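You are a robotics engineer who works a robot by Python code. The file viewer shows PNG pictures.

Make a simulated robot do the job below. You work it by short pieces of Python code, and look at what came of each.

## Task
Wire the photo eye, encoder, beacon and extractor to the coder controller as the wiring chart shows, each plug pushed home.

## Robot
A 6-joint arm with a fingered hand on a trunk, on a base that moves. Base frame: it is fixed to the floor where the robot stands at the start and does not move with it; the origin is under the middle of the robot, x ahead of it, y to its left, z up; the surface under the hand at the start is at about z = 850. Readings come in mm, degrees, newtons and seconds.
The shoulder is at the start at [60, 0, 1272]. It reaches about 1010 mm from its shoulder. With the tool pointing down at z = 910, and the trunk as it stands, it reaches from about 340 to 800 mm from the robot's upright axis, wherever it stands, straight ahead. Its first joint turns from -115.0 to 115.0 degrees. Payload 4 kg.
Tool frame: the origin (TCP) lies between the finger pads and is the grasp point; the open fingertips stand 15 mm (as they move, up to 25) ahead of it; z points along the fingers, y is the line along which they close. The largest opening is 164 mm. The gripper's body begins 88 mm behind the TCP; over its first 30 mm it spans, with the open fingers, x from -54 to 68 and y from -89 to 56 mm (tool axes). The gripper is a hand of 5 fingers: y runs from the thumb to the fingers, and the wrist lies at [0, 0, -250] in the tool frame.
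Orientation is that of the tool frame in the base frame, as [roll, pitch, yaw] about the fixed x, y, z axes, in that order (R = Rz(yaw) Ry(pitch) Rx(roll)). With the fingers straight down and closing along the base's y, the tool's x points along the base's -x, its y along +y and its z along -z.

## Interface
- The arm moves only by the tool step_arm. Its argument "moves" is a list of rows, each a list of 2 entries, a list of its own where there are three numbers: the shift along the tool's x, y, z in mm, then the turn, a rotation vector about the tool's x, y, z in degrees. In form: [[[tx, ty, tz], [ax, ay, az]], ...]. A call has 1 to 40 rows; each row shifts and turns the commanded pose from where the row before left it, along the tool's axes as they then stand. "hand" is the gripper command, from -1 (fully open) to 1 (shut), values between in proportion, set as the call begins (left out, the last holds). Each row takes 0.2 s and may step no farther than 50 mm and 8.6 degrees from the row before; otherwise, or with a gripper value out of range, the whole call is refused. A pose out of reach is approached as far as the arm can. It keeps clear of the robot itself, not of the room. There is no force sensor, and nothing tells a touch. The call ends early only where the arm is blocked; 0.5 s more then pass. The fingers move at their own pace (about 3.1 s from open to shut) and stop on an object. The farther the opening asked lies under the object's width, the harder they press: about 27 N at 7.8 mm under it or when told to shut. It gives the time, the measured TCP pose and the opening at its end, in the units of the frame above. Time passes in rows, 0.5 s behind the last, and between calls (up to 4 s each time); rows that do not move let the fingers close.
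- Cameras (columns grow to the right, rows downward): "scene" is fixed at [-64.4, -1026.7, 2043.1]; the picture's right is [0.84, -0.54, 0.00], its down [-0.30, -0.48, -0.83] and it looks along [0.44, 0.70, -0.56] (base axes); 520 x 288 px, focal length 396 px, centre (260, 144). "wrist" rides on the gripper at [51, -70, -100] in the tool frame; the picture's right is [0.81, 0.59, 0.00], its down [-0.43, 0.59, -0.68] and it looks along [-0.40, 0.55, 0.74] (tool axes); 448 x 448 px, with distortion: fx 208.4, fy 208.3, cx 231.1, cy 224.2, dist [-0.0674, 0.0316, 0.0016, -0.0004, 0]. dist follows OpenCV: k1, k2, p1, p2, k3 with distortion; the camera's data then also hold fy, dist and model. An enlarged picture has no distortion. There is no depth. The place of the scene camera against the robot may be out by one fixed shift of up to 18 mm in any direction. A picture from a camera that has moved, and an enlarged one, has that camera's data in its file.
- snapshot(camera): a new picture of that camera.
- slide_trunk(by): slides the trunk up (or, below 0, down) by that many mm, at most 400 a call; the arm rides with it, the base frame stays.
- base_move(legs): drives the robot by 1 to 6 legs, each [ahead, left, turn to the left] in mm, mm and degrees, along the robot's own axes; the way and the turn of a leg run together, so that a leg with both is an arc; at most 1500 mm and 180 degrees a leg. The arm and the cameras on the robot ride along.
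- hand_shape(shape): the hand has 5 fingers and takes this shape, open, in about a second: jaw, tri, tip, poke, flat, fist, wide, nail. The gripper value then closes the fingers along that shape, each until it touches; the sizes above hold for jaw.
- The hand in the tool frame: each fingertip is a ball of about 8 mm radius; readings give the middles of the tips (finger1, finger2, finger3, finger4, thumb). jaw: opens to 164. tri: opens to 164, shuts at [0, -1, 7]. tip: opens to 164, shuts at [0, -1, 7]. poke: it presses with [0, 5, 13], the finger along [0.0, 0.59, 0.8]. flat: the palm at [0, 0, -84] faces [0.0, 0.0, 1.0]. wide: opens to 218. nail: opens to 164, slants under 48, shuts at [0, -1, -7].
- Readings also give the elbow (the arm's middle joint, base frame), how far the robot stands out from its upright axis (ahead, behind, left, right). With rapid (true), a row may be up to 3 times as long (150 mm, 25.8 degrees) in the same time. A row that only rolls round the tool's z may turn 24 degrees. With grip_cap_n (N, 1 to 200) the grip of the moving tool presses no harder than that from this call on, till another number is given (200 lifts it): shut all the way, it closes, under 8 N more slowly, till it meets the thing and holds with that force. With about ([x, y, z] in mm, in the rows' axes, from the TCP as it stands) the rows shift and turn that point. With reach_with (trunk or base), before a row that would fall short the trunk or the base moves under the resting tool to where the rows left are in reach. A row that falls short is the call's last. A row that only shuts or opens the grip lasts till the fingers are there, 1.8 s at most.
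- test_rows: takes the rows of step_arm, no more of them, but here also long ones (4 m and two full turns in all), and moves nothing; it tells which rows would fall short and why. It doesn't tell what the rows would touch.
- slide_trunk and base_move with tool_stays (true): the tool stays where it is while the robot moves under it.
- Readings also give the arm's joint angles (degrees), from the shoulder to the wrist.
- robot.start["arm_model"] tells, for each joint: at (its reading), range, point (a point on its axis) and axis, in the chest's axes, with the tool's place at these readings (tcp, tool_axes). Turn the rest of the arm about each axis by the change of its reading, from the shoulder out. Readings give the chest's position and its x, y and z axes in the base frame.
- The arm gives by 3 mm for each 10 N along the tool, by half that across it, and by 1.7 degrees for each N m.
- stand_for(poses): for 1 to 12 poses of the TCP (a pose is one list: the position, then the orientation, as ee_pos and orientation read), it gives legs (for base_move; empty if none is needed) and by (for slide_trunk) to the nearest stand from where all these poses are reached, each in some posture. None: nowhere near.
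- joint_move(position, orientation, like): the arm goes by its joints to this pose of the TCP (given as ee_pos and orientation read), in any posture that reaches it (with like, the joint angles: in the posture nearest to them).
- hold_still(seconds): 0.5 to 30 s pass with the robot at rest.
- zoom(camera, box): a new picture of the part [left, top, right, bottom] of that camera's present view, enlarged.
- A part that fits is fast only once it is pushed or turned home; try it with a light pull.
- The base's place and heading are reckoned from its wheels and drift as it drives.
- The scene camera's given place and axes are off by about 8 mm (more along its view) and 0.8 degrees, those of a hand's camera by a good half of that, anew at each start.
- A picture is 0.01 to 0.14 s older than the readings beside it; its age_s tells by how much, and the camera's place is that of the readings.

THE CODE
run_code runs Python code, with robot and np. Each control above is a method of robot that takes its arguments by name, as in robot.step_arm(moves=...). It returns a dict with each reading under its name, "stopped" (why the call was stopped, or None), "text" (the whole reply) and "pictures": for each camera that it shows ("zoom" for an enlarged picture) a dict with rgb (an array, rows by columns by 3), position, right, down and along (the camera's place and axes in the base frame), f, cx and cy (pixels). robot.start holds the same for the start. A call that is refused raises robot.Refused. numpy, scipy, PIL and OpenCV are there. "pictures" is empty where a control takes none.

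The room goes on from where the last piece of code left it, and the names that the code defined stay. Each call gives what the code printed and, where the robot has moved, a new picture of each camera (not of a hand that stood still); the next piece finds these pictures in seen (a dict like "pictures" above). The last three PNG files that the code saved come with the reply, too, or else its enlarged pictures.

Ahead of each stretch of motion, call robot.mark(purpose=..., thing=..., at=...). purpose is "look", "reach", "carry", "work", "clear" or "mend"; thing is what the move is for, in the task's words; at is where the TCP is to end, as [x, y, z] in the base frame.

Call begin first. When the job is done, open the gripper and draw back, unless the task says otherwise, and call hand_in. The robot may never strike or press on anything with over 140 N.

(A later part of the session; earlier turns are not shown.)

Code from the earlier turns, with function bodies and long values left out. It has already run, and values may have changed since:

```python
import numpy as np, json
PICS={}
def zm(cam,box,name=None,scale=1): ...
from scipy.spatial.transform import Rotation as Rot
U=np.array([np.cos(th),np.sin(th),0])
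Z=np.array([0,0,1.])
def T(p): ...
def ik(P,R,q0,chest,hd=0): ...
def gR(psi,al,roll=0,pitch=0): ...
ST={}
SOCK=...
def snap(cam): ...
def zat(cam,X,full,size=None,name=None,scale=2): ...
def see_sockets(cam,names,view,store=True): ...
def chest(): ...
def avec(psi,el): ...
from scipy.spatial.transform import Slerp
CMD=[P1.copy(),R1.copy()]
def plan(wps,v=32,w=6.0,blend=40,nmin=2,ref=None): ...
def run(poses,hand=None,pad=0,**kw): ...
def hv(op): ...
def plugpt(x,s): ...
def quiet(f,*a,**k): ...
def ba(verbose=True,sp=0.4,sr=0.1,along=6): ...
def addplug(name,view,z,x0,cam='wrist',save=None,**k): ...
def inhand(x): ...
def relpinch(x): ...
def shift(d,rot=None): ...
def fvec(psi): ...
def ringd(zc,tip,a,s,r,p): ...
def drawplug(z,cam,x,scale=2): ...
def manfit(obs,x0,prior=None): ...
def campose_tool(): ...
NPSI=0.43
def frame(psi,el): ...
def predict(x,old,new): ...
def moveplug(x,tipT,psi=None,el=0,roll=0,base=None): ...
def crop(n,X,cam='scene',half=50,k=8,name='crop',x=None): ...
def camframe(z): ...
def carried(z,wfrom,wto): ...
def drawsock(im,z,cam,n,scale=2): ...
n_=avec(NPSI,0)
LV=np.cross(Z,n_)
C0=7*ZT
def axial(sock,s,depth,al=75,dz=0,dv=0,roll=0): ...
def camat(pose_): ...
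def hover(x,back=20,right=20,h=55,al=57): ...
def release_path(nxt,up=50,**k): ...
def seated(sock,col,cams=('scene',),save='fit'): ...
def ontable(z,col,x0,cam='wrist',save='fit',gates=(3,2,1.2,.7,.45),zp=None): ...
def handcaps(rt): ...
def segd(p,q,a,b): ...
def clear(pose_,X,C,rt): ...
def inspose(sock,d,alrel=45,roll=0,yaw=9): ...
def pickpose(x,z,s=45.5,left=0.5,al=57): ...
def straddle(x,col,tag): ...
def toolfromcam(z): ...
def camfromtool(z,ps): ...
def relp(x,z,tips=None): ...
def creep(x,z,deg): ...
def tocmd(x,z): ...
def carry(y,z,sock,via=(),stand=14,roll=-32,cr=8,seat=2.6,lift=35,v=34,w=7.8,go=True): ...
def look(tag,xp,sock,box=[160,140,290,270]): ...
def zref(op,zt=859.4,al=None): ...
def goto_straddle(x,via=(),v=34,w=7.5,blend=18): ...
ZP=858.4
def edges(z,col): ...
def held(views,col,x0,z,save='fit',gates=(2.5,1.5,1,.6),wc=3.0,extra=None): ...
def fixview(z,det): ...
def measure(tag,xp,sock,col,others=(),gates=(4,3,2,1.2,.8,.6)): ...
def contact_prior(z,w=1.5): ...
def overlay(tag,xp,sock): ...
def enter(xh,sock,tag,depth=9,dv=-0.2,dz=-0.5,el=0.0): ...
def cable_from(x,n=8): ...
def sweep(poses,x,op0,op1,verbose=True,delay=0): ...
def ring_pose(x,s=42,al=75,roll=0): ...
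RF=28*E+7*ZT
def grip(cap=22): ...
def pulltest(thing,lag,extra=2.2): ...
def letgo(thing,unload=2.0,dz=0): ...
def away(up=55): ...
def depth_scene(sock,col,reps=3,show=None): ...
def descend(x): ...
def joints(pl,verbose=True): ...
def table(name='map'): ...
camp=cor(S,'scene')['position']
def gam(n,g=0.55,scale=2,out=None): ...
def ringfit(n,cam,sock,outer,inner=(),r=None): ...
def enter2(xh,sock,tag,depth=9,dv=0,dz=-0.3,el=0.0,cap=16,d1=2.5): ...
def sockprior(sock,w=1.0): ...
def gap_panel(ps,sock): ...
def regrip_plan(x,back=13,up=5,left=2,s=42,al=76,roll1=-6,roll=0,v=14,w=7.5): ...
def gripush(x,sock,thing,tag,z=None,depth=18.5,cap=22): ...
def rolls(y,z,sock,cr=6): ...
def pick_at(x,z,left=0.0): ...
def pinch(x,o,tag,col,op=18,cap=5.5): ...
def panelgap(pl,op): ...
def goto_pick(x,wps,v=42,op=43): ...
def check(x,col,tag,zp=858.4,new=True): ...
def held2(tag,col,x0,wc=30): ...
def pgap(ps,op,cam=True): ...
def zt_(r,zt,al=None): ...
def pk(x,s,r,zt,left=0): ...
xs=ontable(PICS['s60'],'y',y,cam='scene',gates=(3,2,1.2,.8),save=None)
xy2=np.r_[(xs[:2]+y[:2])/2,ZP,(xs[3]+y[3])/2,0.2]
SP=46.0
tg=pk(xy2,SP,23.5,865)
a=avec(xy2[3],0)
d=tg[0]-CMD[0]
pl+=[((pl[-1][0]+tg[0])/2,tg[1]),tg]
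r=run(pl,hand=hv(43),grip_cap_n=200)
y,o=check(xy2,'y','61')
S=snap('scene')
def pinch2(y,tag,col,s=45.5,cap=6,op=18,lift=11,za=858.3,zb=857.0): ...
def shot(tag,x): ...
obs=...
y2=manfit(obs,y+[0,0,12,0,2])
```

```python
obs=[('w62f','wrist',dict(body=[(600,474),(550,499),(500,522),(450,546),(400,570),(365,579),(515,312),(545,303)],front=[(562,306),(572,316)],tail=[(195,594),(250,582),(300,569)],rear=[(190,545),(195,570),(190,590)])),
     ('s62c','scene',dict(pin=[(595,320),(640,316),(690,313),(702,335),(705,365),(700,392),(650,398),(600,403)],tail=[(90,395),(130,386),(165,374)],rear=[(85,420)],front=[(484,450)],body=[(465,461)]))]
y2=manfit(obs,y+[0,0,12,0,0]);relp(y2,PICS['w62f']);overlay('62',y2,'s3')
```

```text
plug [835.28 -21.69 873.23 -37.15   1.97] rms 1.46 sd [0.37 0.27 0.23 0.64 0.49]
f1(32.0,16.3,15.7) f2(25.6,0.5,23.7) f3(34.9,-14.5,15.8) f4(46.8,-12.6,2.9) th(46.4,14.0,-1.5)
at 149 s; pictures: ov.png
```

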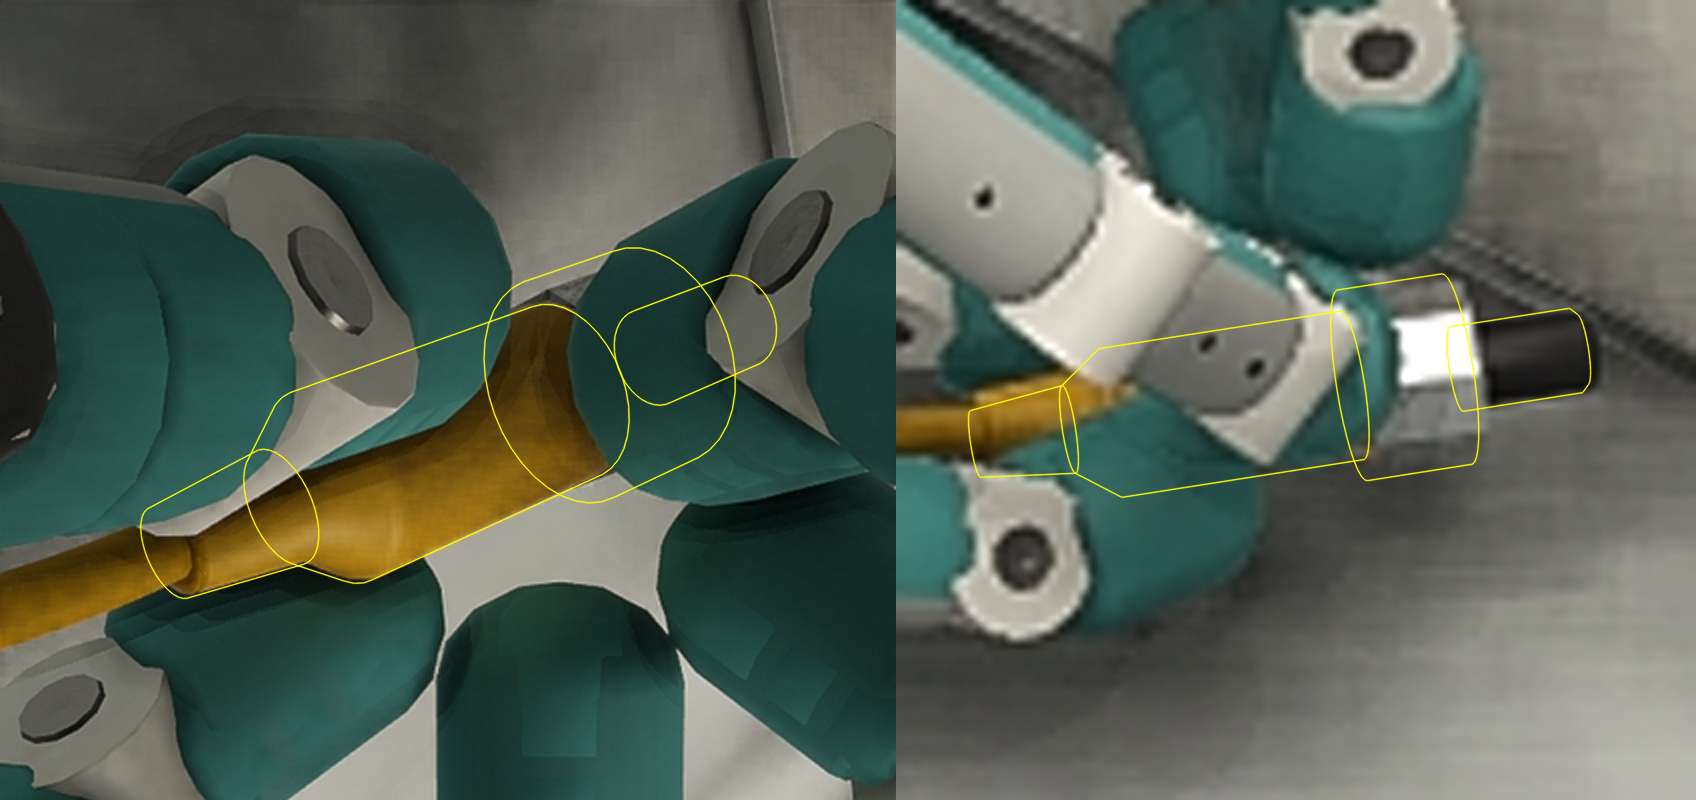

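```python
def rolls(y,z,sock,cr=6):
    xh=tocmd(creep(y,z,cr),z);sk=T(SOCK[sock]);rt=[np.hypot(*t[:2]) for t in ST['fingertips']]
    for ro in (0,-10,-16,-22,-28,-34):
        P,R=moveplug(xh,sk+[-14,0,0],roll=ro);q,e=ik(P,R,np.array([-40,60,100,70,-35,-20.]),chest())
        caps=[(P+R@a,P+R@b,r_) for a,b,r_ in handcaps(rt)];x=np.r_[sk+[-14,0,0],NPSI,0]
        print(ro,q.round(0),round(e,1),np.round([min(segd(plugpt(x,s),camp,a,b)-r_ for a,b,r_ in caps) for s in (0,6,13,20,30)],0),gap_panel((P,R),sock).min())
rolls(y2,PICS['w62f'],'s3',2)
via=[([832,-12,898],-24,1,-6)]
pl=carry(y2,PICS['w62f'],'s3',via=via,seat=0,lift=6,cr=2,roll=-22,stand=14,v=24,w=6.5,go=False);print([round(pgap(p,20)) for p in pl]);joints(pl)
```

```text
0 [-22.  50. 105.  22. -19.  22.] 0.0 [-10.  -8.  -8.  -6.   1.] 24.1
-10 [-26.  51. 104.  46. -24.  -5.] 0.0 [-5. -7. -7. -6.  1.] 24.1
-16 [-28.  53. 102.  55. -28. -15.] 0.0 [-1. -3. -5. -5.  1.] 24.1
-22 [-30.  54. 101.  62. -33. -24.] 0.0 [ 3.  0. -3. -3. -0.] 24.2
-28 [-32.  56.  99.  67. -38. -30.] 0.0 [ 6.  2. -1. -1. -1.] 24.2
-34 [-34.  58.  97.  70. -43. -36.] 0.0 [ 7.  4.  1.  0. -1.] 24.2
9 rows
every row is in reach
fingertips at the last pose, as now bent (base frame): [[767.0, 265.0, 929.0], [777.0, 256.0, 942.0], [773.0, 237.0, 941.0], [762.0, 230.0, 928.0], [755.0, 254.0, 915.0]]
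[19, 22, 27, 28, 27, 25, 24, 23, 23]
[[-31 -31 -30 -30 -30 -30 -30 -30 -30]
 [ 62  60  58  57  56  55  55  54  54]
 [ 90  92  95  97  98  99 100 101 101]
 [ 86  84  81  78  74  70  66  63  62]
 [-37 -36 -34 -33 -33 -33 -33 -33 -33]
 [ -4  -6 -10 -13 -16 -19 -21 -23 -24]
 [  0   0   0   0   0   0   0   0   0]]
at 149 s; pictures: scene, wrist
```

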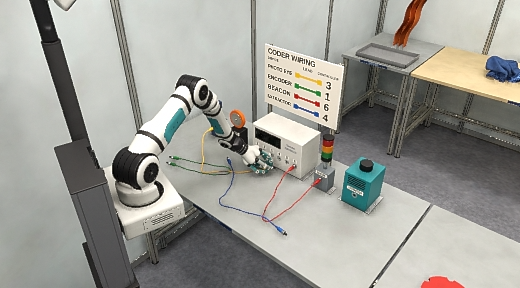

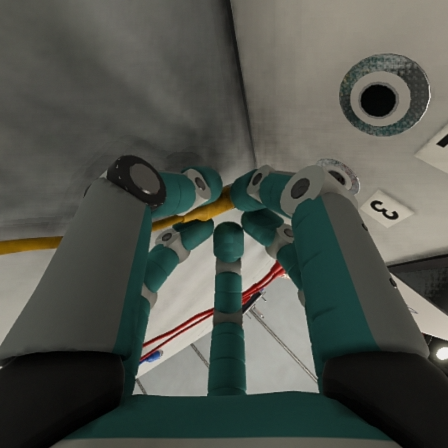

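```python
robot.mark(purpose='carry',thing='yellow lead, plug for controller socket 3',at=pl[-1][0].tolist())
xp=carry(y2,PICS['w62f'],'s3',via=[([830,-10,900],-22,1,-8),([836,14,918],-3,0,-23)],seat=0,lift=6,cr=2,roll=-25,stand=10,v=24,w=6.5)
print(xp);look('63',xp,'s3');overlay('63',xp,'s3');gam('w63',.7)
```

```text
10 rows
every row is in reach
fingertips at the last pose, as now bent (base frame): [[771.0, 266.0, 928.0], [780.0, 258.0, 942.0], [776.0, 239.0, 941.0], [765.0, 232.0, 929.0], [759.0, 254.0, 914.0]]
t 151.0 stopped None err [-0.57  0.21  0.15] rot [-0.21  0.11 -0.22] open 27.0 q [-31.1, 54.9, 0.0, 99.6, 65.9, -35.1, -28.4]
[[15.0, -4.9, 4.0], [9.6, 12.9, 3.5], [-10.3, 12.9, 3.8], [-20.0, -1.9, 6.7], [-0.7, -20.9, 6.2]]
[845.76  18.14 920.19   0.43   0.  ]
at 152 s; pictures: scene, wrist, s63c.png, ov.png, w63g.png
```

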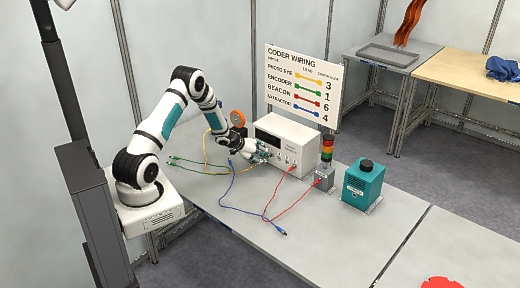

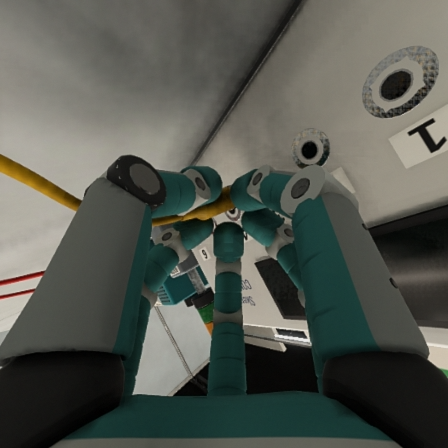

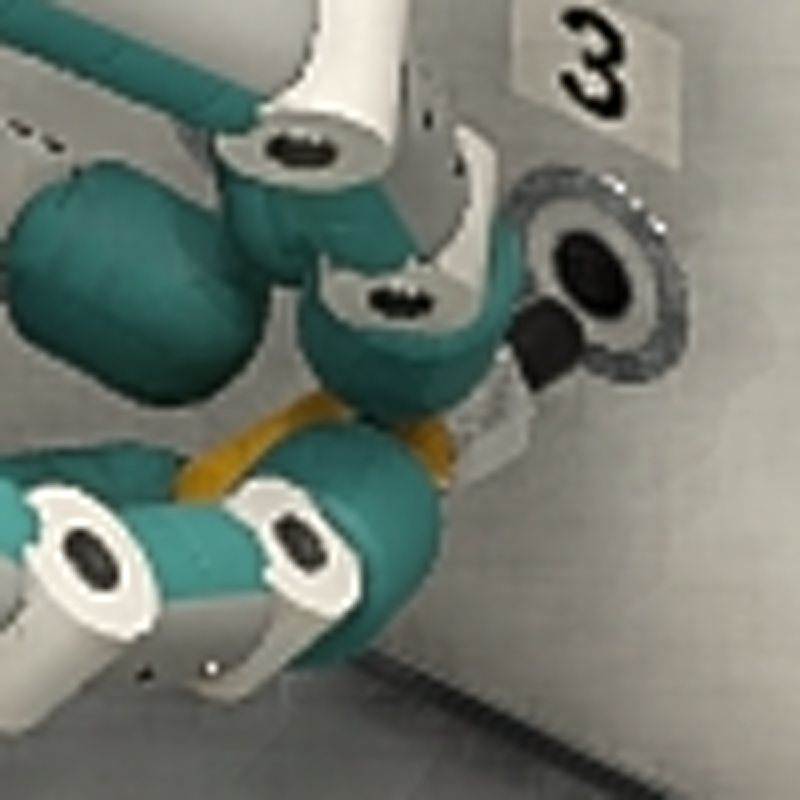

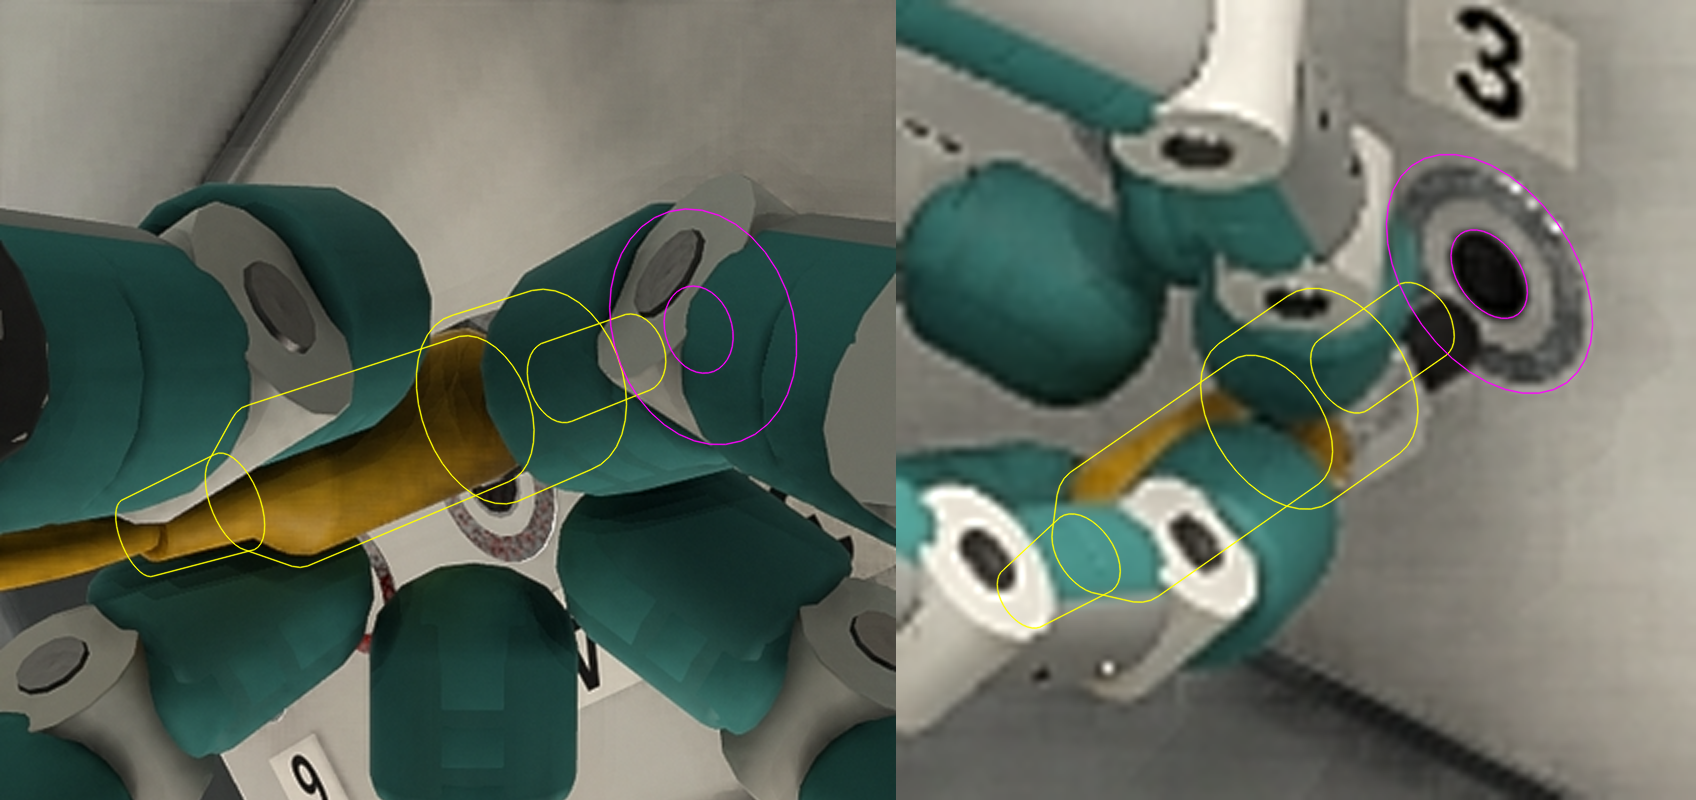

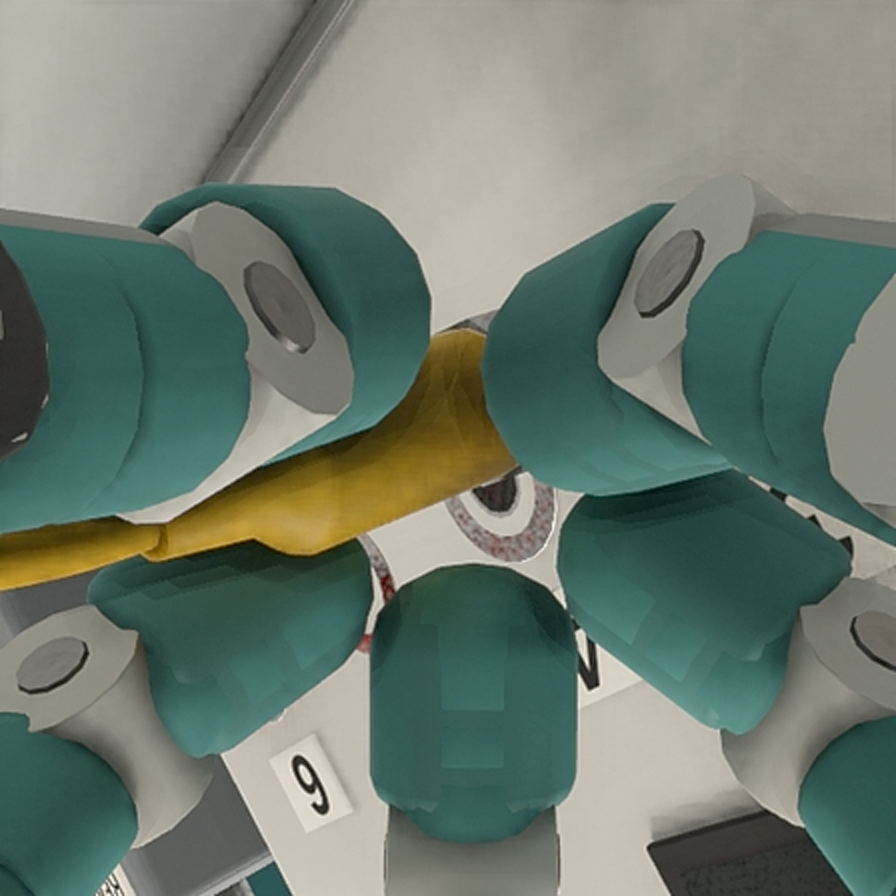

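```python
det=see_sockets('wrist',['s1','s2'],'w63')
det['s4']=(PICS['w63'],ringfit('w63','wrist','s4',[(447,500),(455,525),(475,548),(500,561),(525,561),(545,548),(555,520),(554,495)],[(465,497),(475,520),(495,535),(515,537),(532,522),(536,495)],r=(12.6,8.5)))
PICS['w63f']=fixview(PICS['w63'],det)
obs=[('w63f','wrist',dict(body=[(515,467),(470,488),(420,510),(370,532),(330,550),(300,556),(435,337),(465,328)],front=[(482,334)],tail=[(160,561),(205,550),(252,539)],rear=[(163,530),(165,545)])),
     ('s63c','scene',dict(pin=[(522,313),(545,297),(565,302),(580,325),(585,348),(572,368),(545,387)],front=[(440,418),(452,445),(455,470)],body=[(180,480),(200,458),(250,427),(300,399)]))]
xh=manfit(obs,xp);print(xh[:3]-T(SOCK['s3']));overlay('63',xh,'s3');relp(xh,PICS['w63f'])
```

```text
s1 px off [ 14.6 -20.1] on panel [855.05 111.41 919.51]
s2 px off [  4.1 -11.1] on panel [855.4   65.1  919.41]
w63 ring off [ 0.25 -0.48] r [12.39  8.4 ] rms 0.38
view fix [ 0.73 -1.5   0.31] [ 0.03 -0.04  0.02] res 0.7737337141433672
plug [846.55  15.22 919.61  -2.46  -0.24] rms 0.73 sd [0.18 0.28 0.16 0.48 0.2 ]
[-9.21 -2.92 -0.58]
f1(32.4,21.5,7.5) f2(25.3,11.3,21.4) f3(34.3,-6.5,20.6) f4(44.9,-11.5,7.1) th(46.9,11.8,-6.7)
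at 152 s; pictures: sock_wrist.png, ov.png
```

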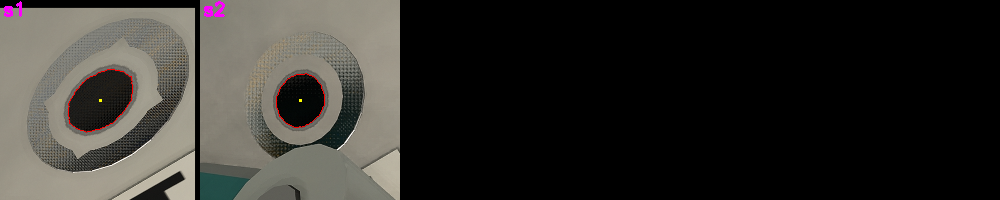

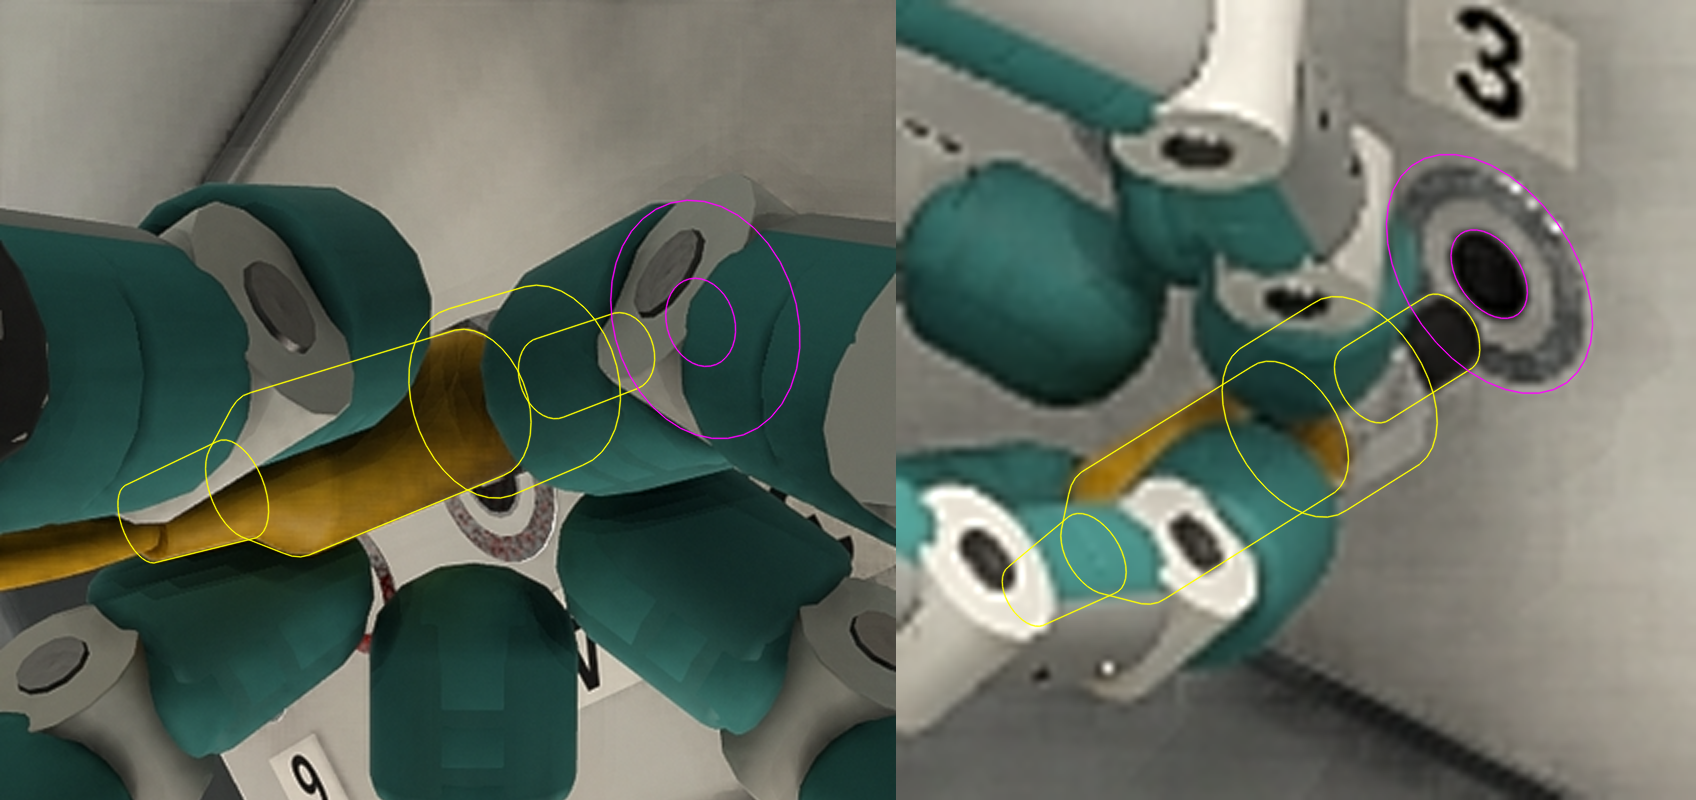

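```python
robot.mark(purpose='work',thing='yellow plug into controller socket 3',at=(CMD[0]+17*n_).tolist())
sk=T(SOCK['s3']);old=tuple(c.copy() for c in CMD);XH=xh.copy();BASE=old
r=run([moveplug(xh,sk+[d,0,0]) for d in(-6,-3,0,3)]);print(r['fingertips'])
xp=predict(xh,old,tuple(CMD));look('64',xp,'s3');overlay('64',xp,'s3')
```

```text
t 152.7 stopped None err [ 0.36 -1.47  0.24] rot [ 0.09  0.16 -0.11] open 27.1 q [-29.9, 55.3, 0.0, 98.7, 61.1, -33.2, -27.0]
[[15.0, -4.9, 4.0], [9.6, 12.9, 3.5], [-10.3, 12.9, 3.8], [-20.0, -1.9, 6.7], [-0.7, -20.9, 6.2]]
at 153 s; pictures: scene, wrist, s64.png, s64c.png, ov.png
```

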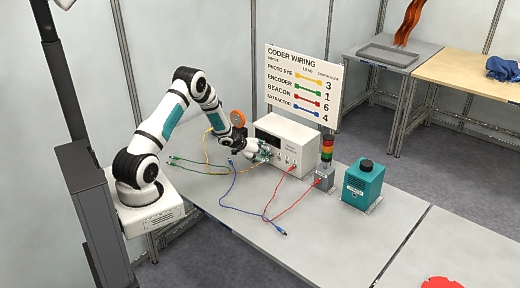

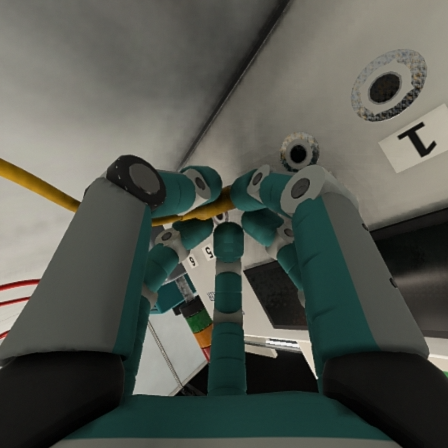

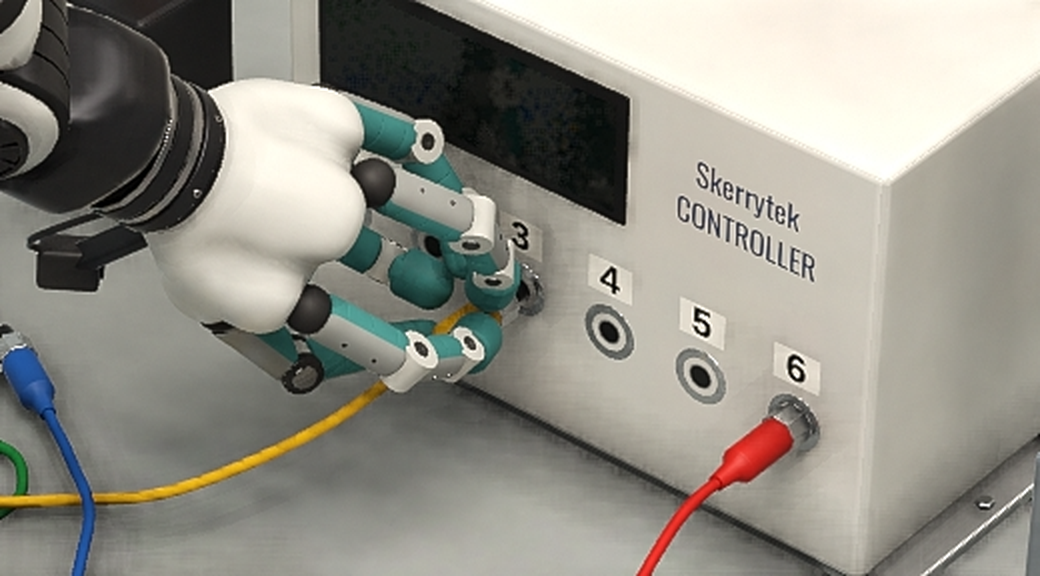

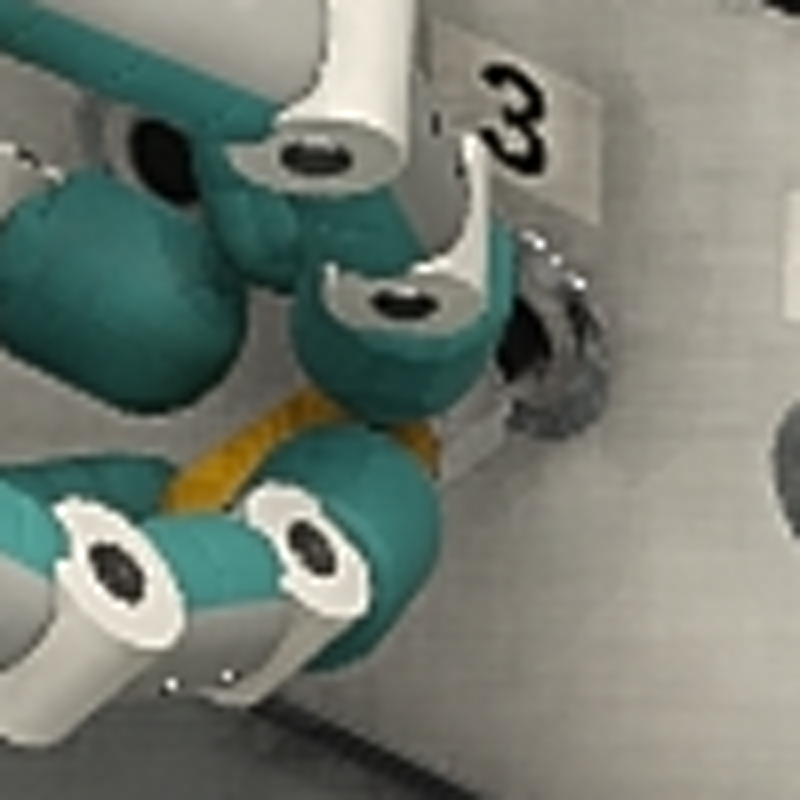

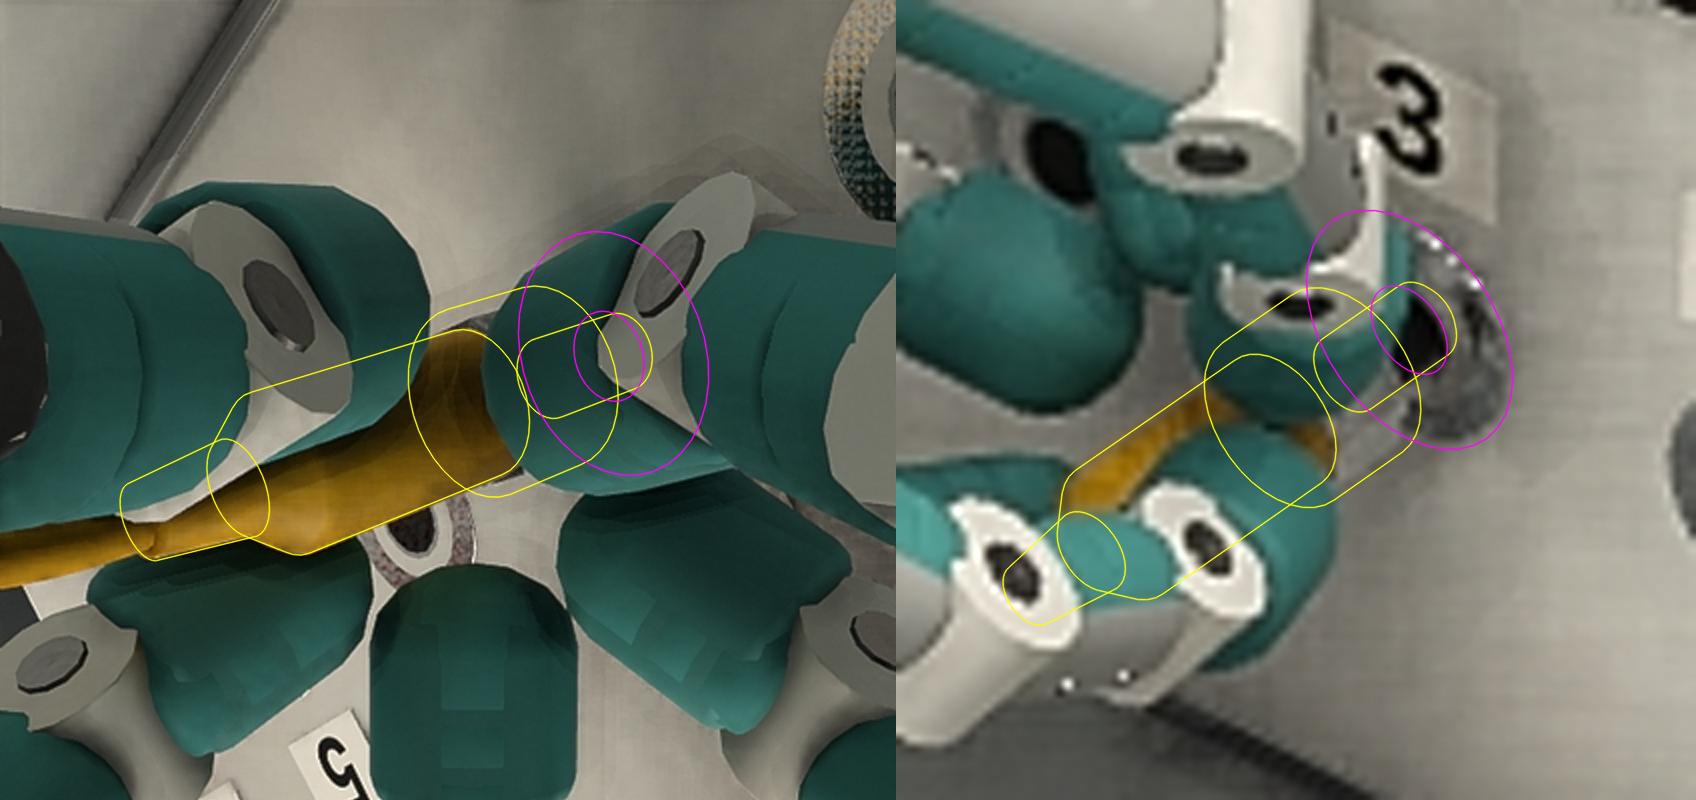

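```python
r=run([moveplug(XH,sk+[d,0,0],base=BASE) for d in(5,7,9)]);print(r['fingertips'])
xp=predict(XH,BASE,tuple(CMD));look('65',xp,'s3');overlay('65',xp,'s3');gam('w65',.7)
```

```text
t 153.7 stopped None err [-0.71  0.42 -0.16] rot [ 0.11  0.26 -0.21] open 26.4 q [-29.8, 55.7, 0.0, 97.6, 62.0, -32.8, -28.1]
[[13.1, -2.7, 2.9], [7.8, 10.9, 2.4], [-7.8, 10.8, 2.5], [-19.4, -1.7, 4.5], [-0.7, -20.9, 6.2]]
at 154 s; pictures: scene, wrist, s65c.png, ov.png, w65g.png
```

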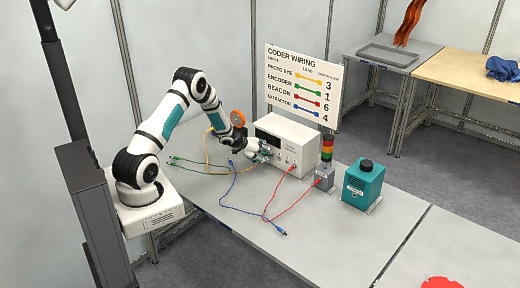

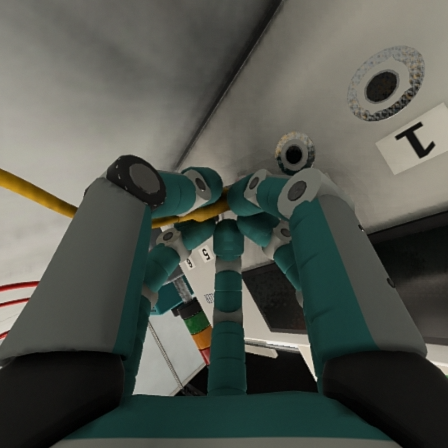

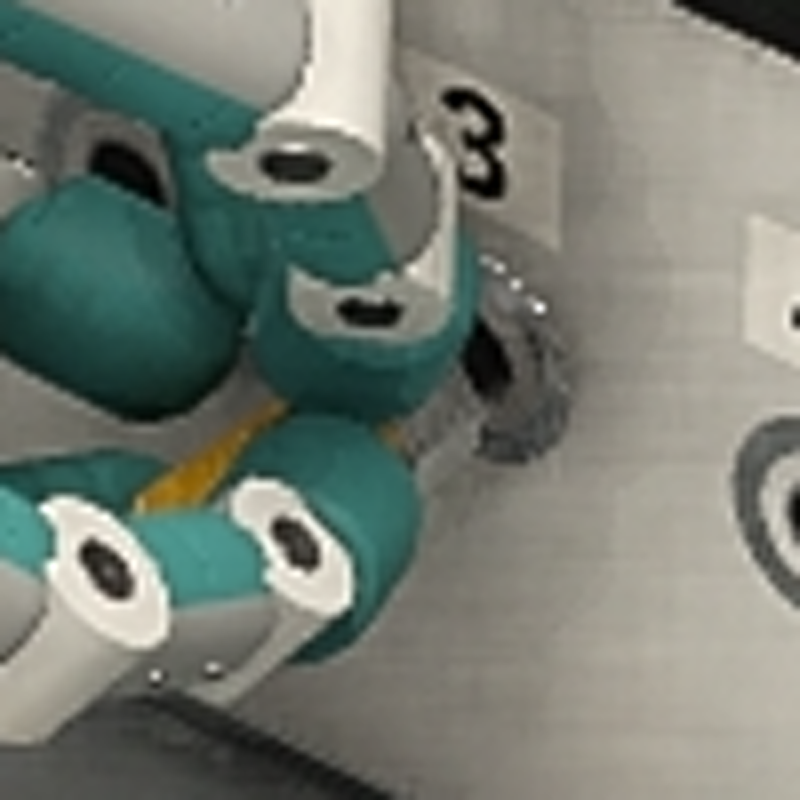

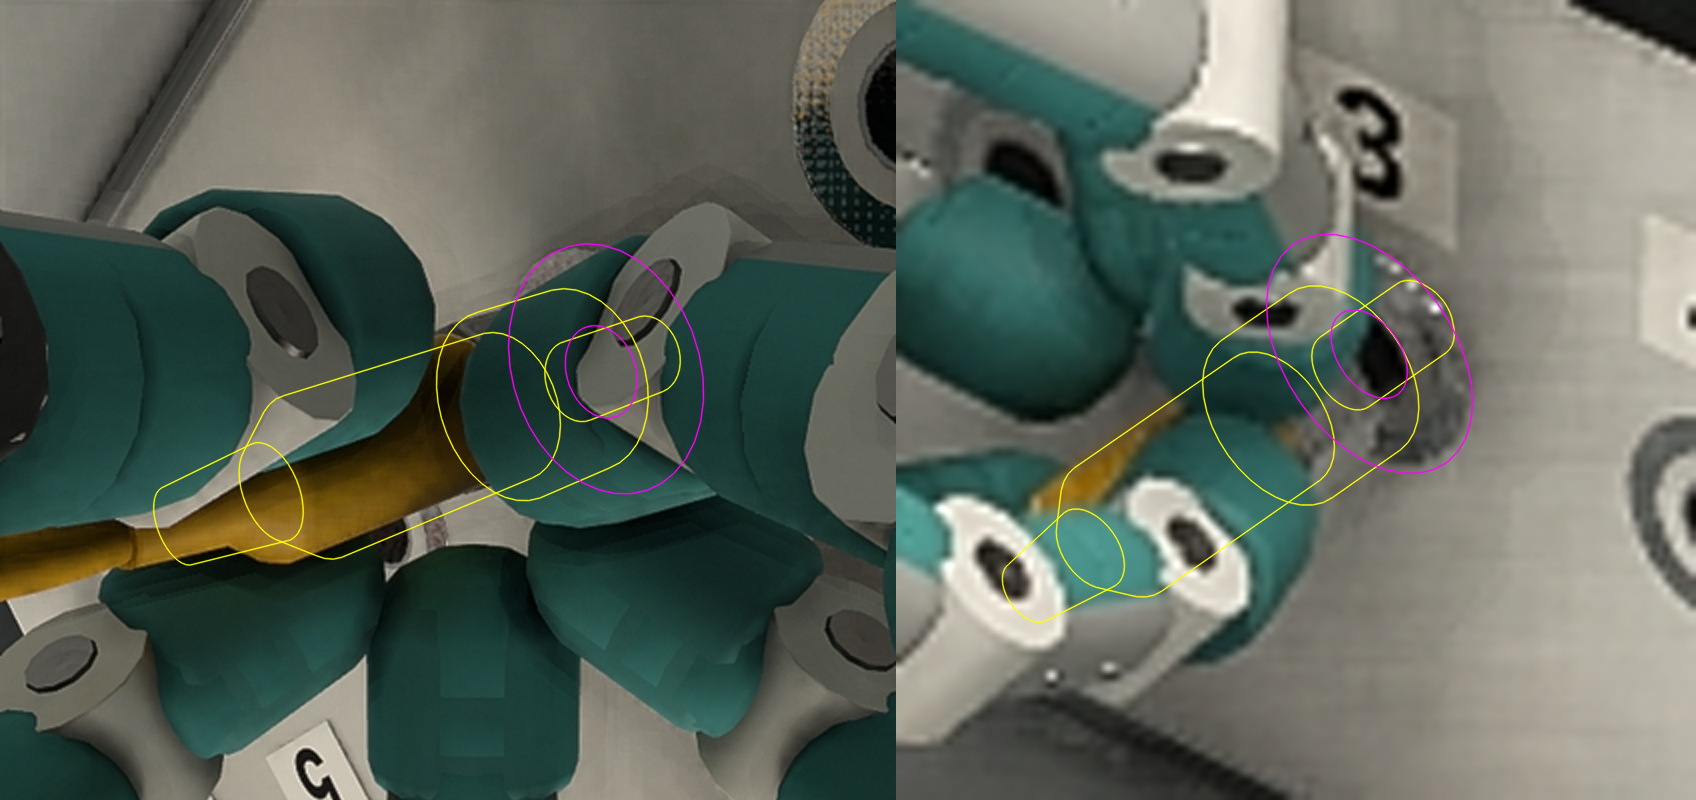

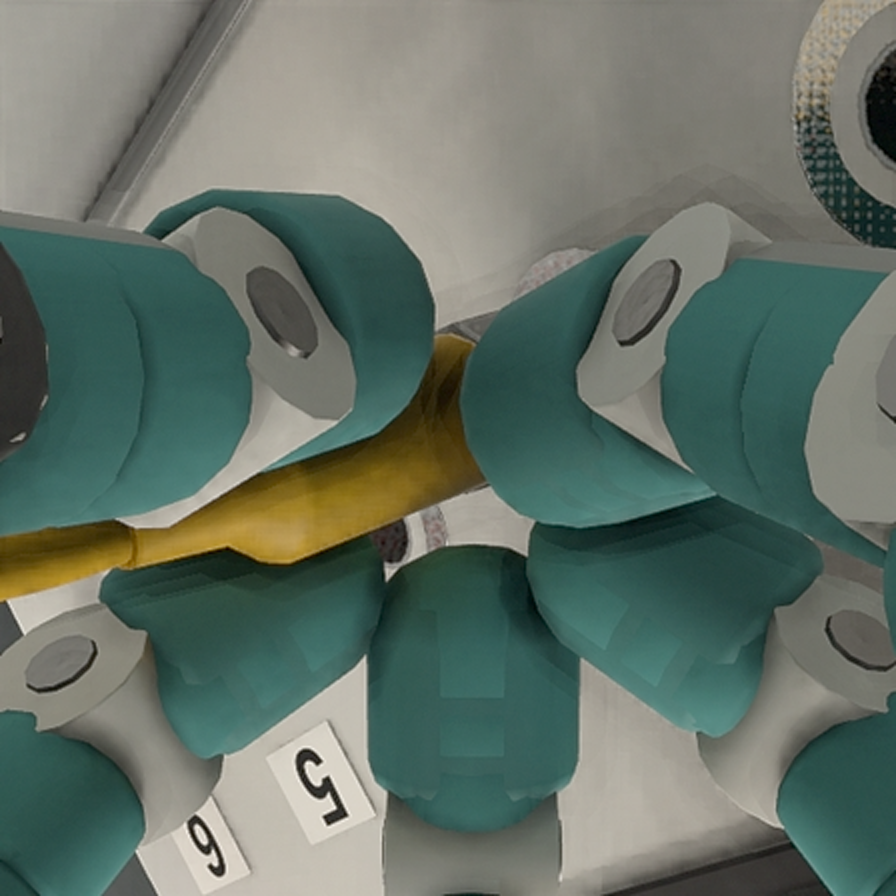

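```python
det=quiet(see_sockets,'wrist',['s1','s2'],'w65') or {}
PICS['w65f']=fixview(PICS['w65'],det)
obs=[('w65f','wrist',dict(body=[(482,483),(440,501),(390,522),(340,545),(300,560),(275,563),(440,337)],front=[(455,336),(472,345)],tail=[(133,567),(180,557),(228,547)],rear=[(133,535),(136,552)])),
     ('s65c','scene',dict(front=[(398,428),(408,450)],body=[(140,497),(180,466),(230,435),(275,403)]))]
x65=manfit(obs,xp+[-4,0,0,0,0],prior=sockprior('s3',2));print(x65[:3]-T(SOCK['s3']));relp(x65,PICS['w65f']);print(gap_panel(tuple(CMD),'s3'))
xg=np.r_[sk+[x65[0]-sk[0],0,0.2],-1,3]
def regrip_plan(x,back=13,up=3,left=0,s=42,al=76,roll1=-8,roll=0,v=14,w=7.5,first=()):
    Rm=Rot.from_rotvec(np.radians(roll1)*avec(x[3],0)).as_matrix()@gR(x[3],60)
    w1=(plugpt(x,58)+8*Z+0.8*LV-Rm@RF,Rm)
    return plan([shift(-back*n_+up*Z+left*LV),w1,ring_pose(x,s,al,roll)],v=v,w=w,blend=5,ref=RF)
pl=regrip_plan(xg,back=14,up=8,left=2);print(len(pl));sweep(pl,xg,27,55);print(np.round([T(p[0]+p[1]@RF-CMD[0]-CMD[1]@RF) for p in pl],1).T);joints(pl)
```

```text
view fix [0.5  0.56 0.97] [ 0.   -0.08  0.01] res 0.20220577162565995
plug [860.09  18.04 920.23   0.24   0.5 ] rms 0.77 sd [0.21 0.33 0.23 0.55 0.29]
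[ 4.34 -0.1   0.04]
f1(29.9,18.9,9.8) f2(25.0,10.1,20.4) f3(32.0,-3.8,19.8) f4(42.9,-10.9,8.6) th(44.1,11.2,-6.7)
[13.9  4.4 14.8 28.9 28.9]
9
[[-4 -1  1  4  5  6  6  6  7  7  6  5  5  8 10 13 15 17]
 [ 7  7  6  6  7  7  8  8  9 10  9  9 10 13 16 20 20 19]
 [ 2  3  5  7  7  9 10 11 12 13 14 16 17 18 19 20 21 21]
 [49 48 49 50 50 52 53 55 56 58 54 50 43 35 30 24 21 19]]
[[ -3.9 -11.3 -12.3 -10.2  -8.   -5.   -1.5   0.8   2. ]
 [  0.5   1.5   2.2   2.7   3.1   3.1   2.7   2.5   2.3]
 [  2.2   6.5   9.6  11.6  13.5   6.   -7.  -15.7 -20.1]]
[[-30 -30 -29 -27 -24 -23 -22 -22 -21]
 [ 56  54  53  53  53  56  61  65  67]
 [ 98 100 103 106 108 109 107 106 105]
 [ 61  61  48  33  20  13   9   7   6]
 [-33 -34 -34 -37 -41 -49 -59 -65 -68]
 [-28 -27 -13   3  17  26  31  34  35]
 [  0   0   0   0   0   0   0   0   0]]
at 154 s; pictures: sock_wrist.png
```

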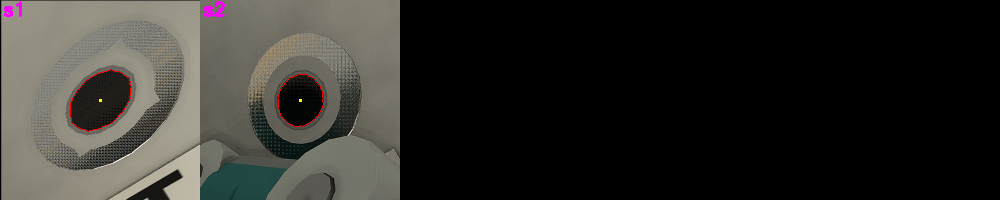

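```python
def pivot(deg,d=np.zeros(3)):
    t=[CMD[0]+CMD[1]@np.array(ST['fingertips'][i]) for i in(3,4)];ax=t[0]-t[1];ax/=np.linalg.norm(ax);c=(t[0]+t[1])/2
    D=Rot.from_rotvec(np.radians(deg)*ax).as_matrix();return c+d+D@(CMD[0]-c),D@CMD[1]
def sweep2(poses,x,start,r0,r1=35.5,lead=0.0,verbose=True):
    cab=cable_from(x);out=[];prev=start;su=x[0]-4
    for i,ps in enumerate(poses):
        for f in(.5,1):
            P=prev[0]*(1-f)+ps[0]*f;R=Slerp([0,1],Rot.from_matrix([prev[1],ps[1]]))(f).as_matrix()
            t=(i+f)*.2+lead;rr=[min(r1,max(r,min(r0)+26.5*t)) for r in r0];caps=[(P+R@a,P+R@b,r_) for a,b,r_ in handcaps(rr)]
            g1=min(min(segd(plugpt(x,13),plugpt(x,48),a,b)-7.6,segd(plugpt(x,50),plugpt(x,62),a,b)-4)-r_ for a,b,r_ in caps)
            g2=min(segd(cab[k],cab[k+1],a,b)-2.3-r_ for a,b,r_ in caps for k in range(len(cab)-1))
            g3=min(su-max(a@U,b@U)-r_ for a,b,r_ in caps);g4=min(min(a[2],b[2])-r_-850.8 for a,b,r_ in caps)
            out.append((g1,g2,g3,g4))
        prev=ps
    out=np.array(out)
    if verbose: print(out.round(0).astype(int).T)
    return out
p1=[pivot(d,-u*n_) for d,u in((7,1.2),(14.5,1.6),(21,1.6))]
print([np.degrees(np.arccos(-p[1][2,2])).round(0) for p in [tuple(CMD)]+p1],[gap_panel(p,'s3').min() for p in p1])
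old=tuple(c.copy() for c in CMD);r0=[np.hypot(*t[:2]) for t in ST['fingertips']]
CMD[0],CMD[1]=p1[-1]
p2=[tuple(CMD),tuple(CMD)]+plan([ring_pose(xg,42,76)],v=10,w=7.5,ref=C0)
CMD[0],CMD[1]=old
print(len(p2));sweep2(p2,xg,p1[-1],r0);sweep2(p2,xg,p1[-1],r0,lead=.25);joints(p1+p2)
```

```text
[np.float64(51.0), np.float64(56.0), np.float64(62.0), np.float64(67.0)] [np.float64(10.8), np.float64(14.8), np.float64(17.6)]
8
[[-7 -7 -6 -4 -2  0  3  6  8  9 11 13 14 16 16 17]
 [ 6  6  6  7  9 10 12 14 16 17 18 19 19 19 19 19]
 [17 16 15 14 13 12 12 12 13 14 16 17 18 20 20 21]
 [38 38 38 37 35 33 31 28 26 24 23 21 20 19 19 19]]
[[-5 -3 -1  1  3  5  6  7  8  9 11 13 14 16 16 17]
 [ 7  8  9 10 12 14 14 15 16 17 18 19 19 19 19 19]
 [14 13 12 11 10 10 11 12 13 14 16 17 18 20 20 21]
 [37 36 35 34 32 31 29 28 26 24 23 21 20 19 19 19]]
[[-29 -28 -26 -26 -26 -26 -25 -24 -22 -22 -21]
 [ 57  58  60  60  60  60  61  63  65  66  67]
 [101 104 105 105 105 106 106 106 105 105 105]
 [ 45  31  22  22  22  20  17  13   9   7   6]
 [-38 -46 -53 -53 -53 -54 -56 -60 -64 -66 -68]
 [-13  -3   4   4   4   7  12  20  28  33  35]
 [  0   0   0   0   0   0   0   0   0   0   0]]
at 154 s; pictures: none, as the robot has not moved
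```

```python
robot.mark(purpose='reach',thing='yellow plug in socket 3, grip from behind to push it home',at=p2[-1][0].tolist())
r=run(p1);print(r['fingertips'])
r=run(p2,hand=hv(55),grip_cap_n=200);print(r['fingertips'])
look('66',xg,'s3');overlay('66',xg,'s3')
```

```text
t 154.9 stopped None err [-1.11  0.1   0.53] rot [0.24 0.25 0.1 ] open 25.3 q [-26.2, 59.4, 0.0, 105.9, 21.8, -52.9, 3.8]
[[12.7, -4.4, 4.4], [9.0, 12.4, 4.1], [-8.3, 11.6, 3.9], [-18.5, -1.2, 5.4], [0.3, -19.5, 5.7]]
t 157.6 stopped None err [ 1.73 -0.11 -0.28] rot [-0.06 -0.11 -0.05] open 55.7 q [-21.4, 66.7, 0.0, 104.8, 6.3, -67.7, 35.1]
[[33.7, -10.4, 7.0], [21.1, 29.5, 7.2], [-21.3, 29.1, 5.9], [-33.8, -11.1, 5.4], [0.1, -35.4, 7.0]]
at 158 s; pictures: scene, wrist, s66.png, s66c.png, ov.png
```

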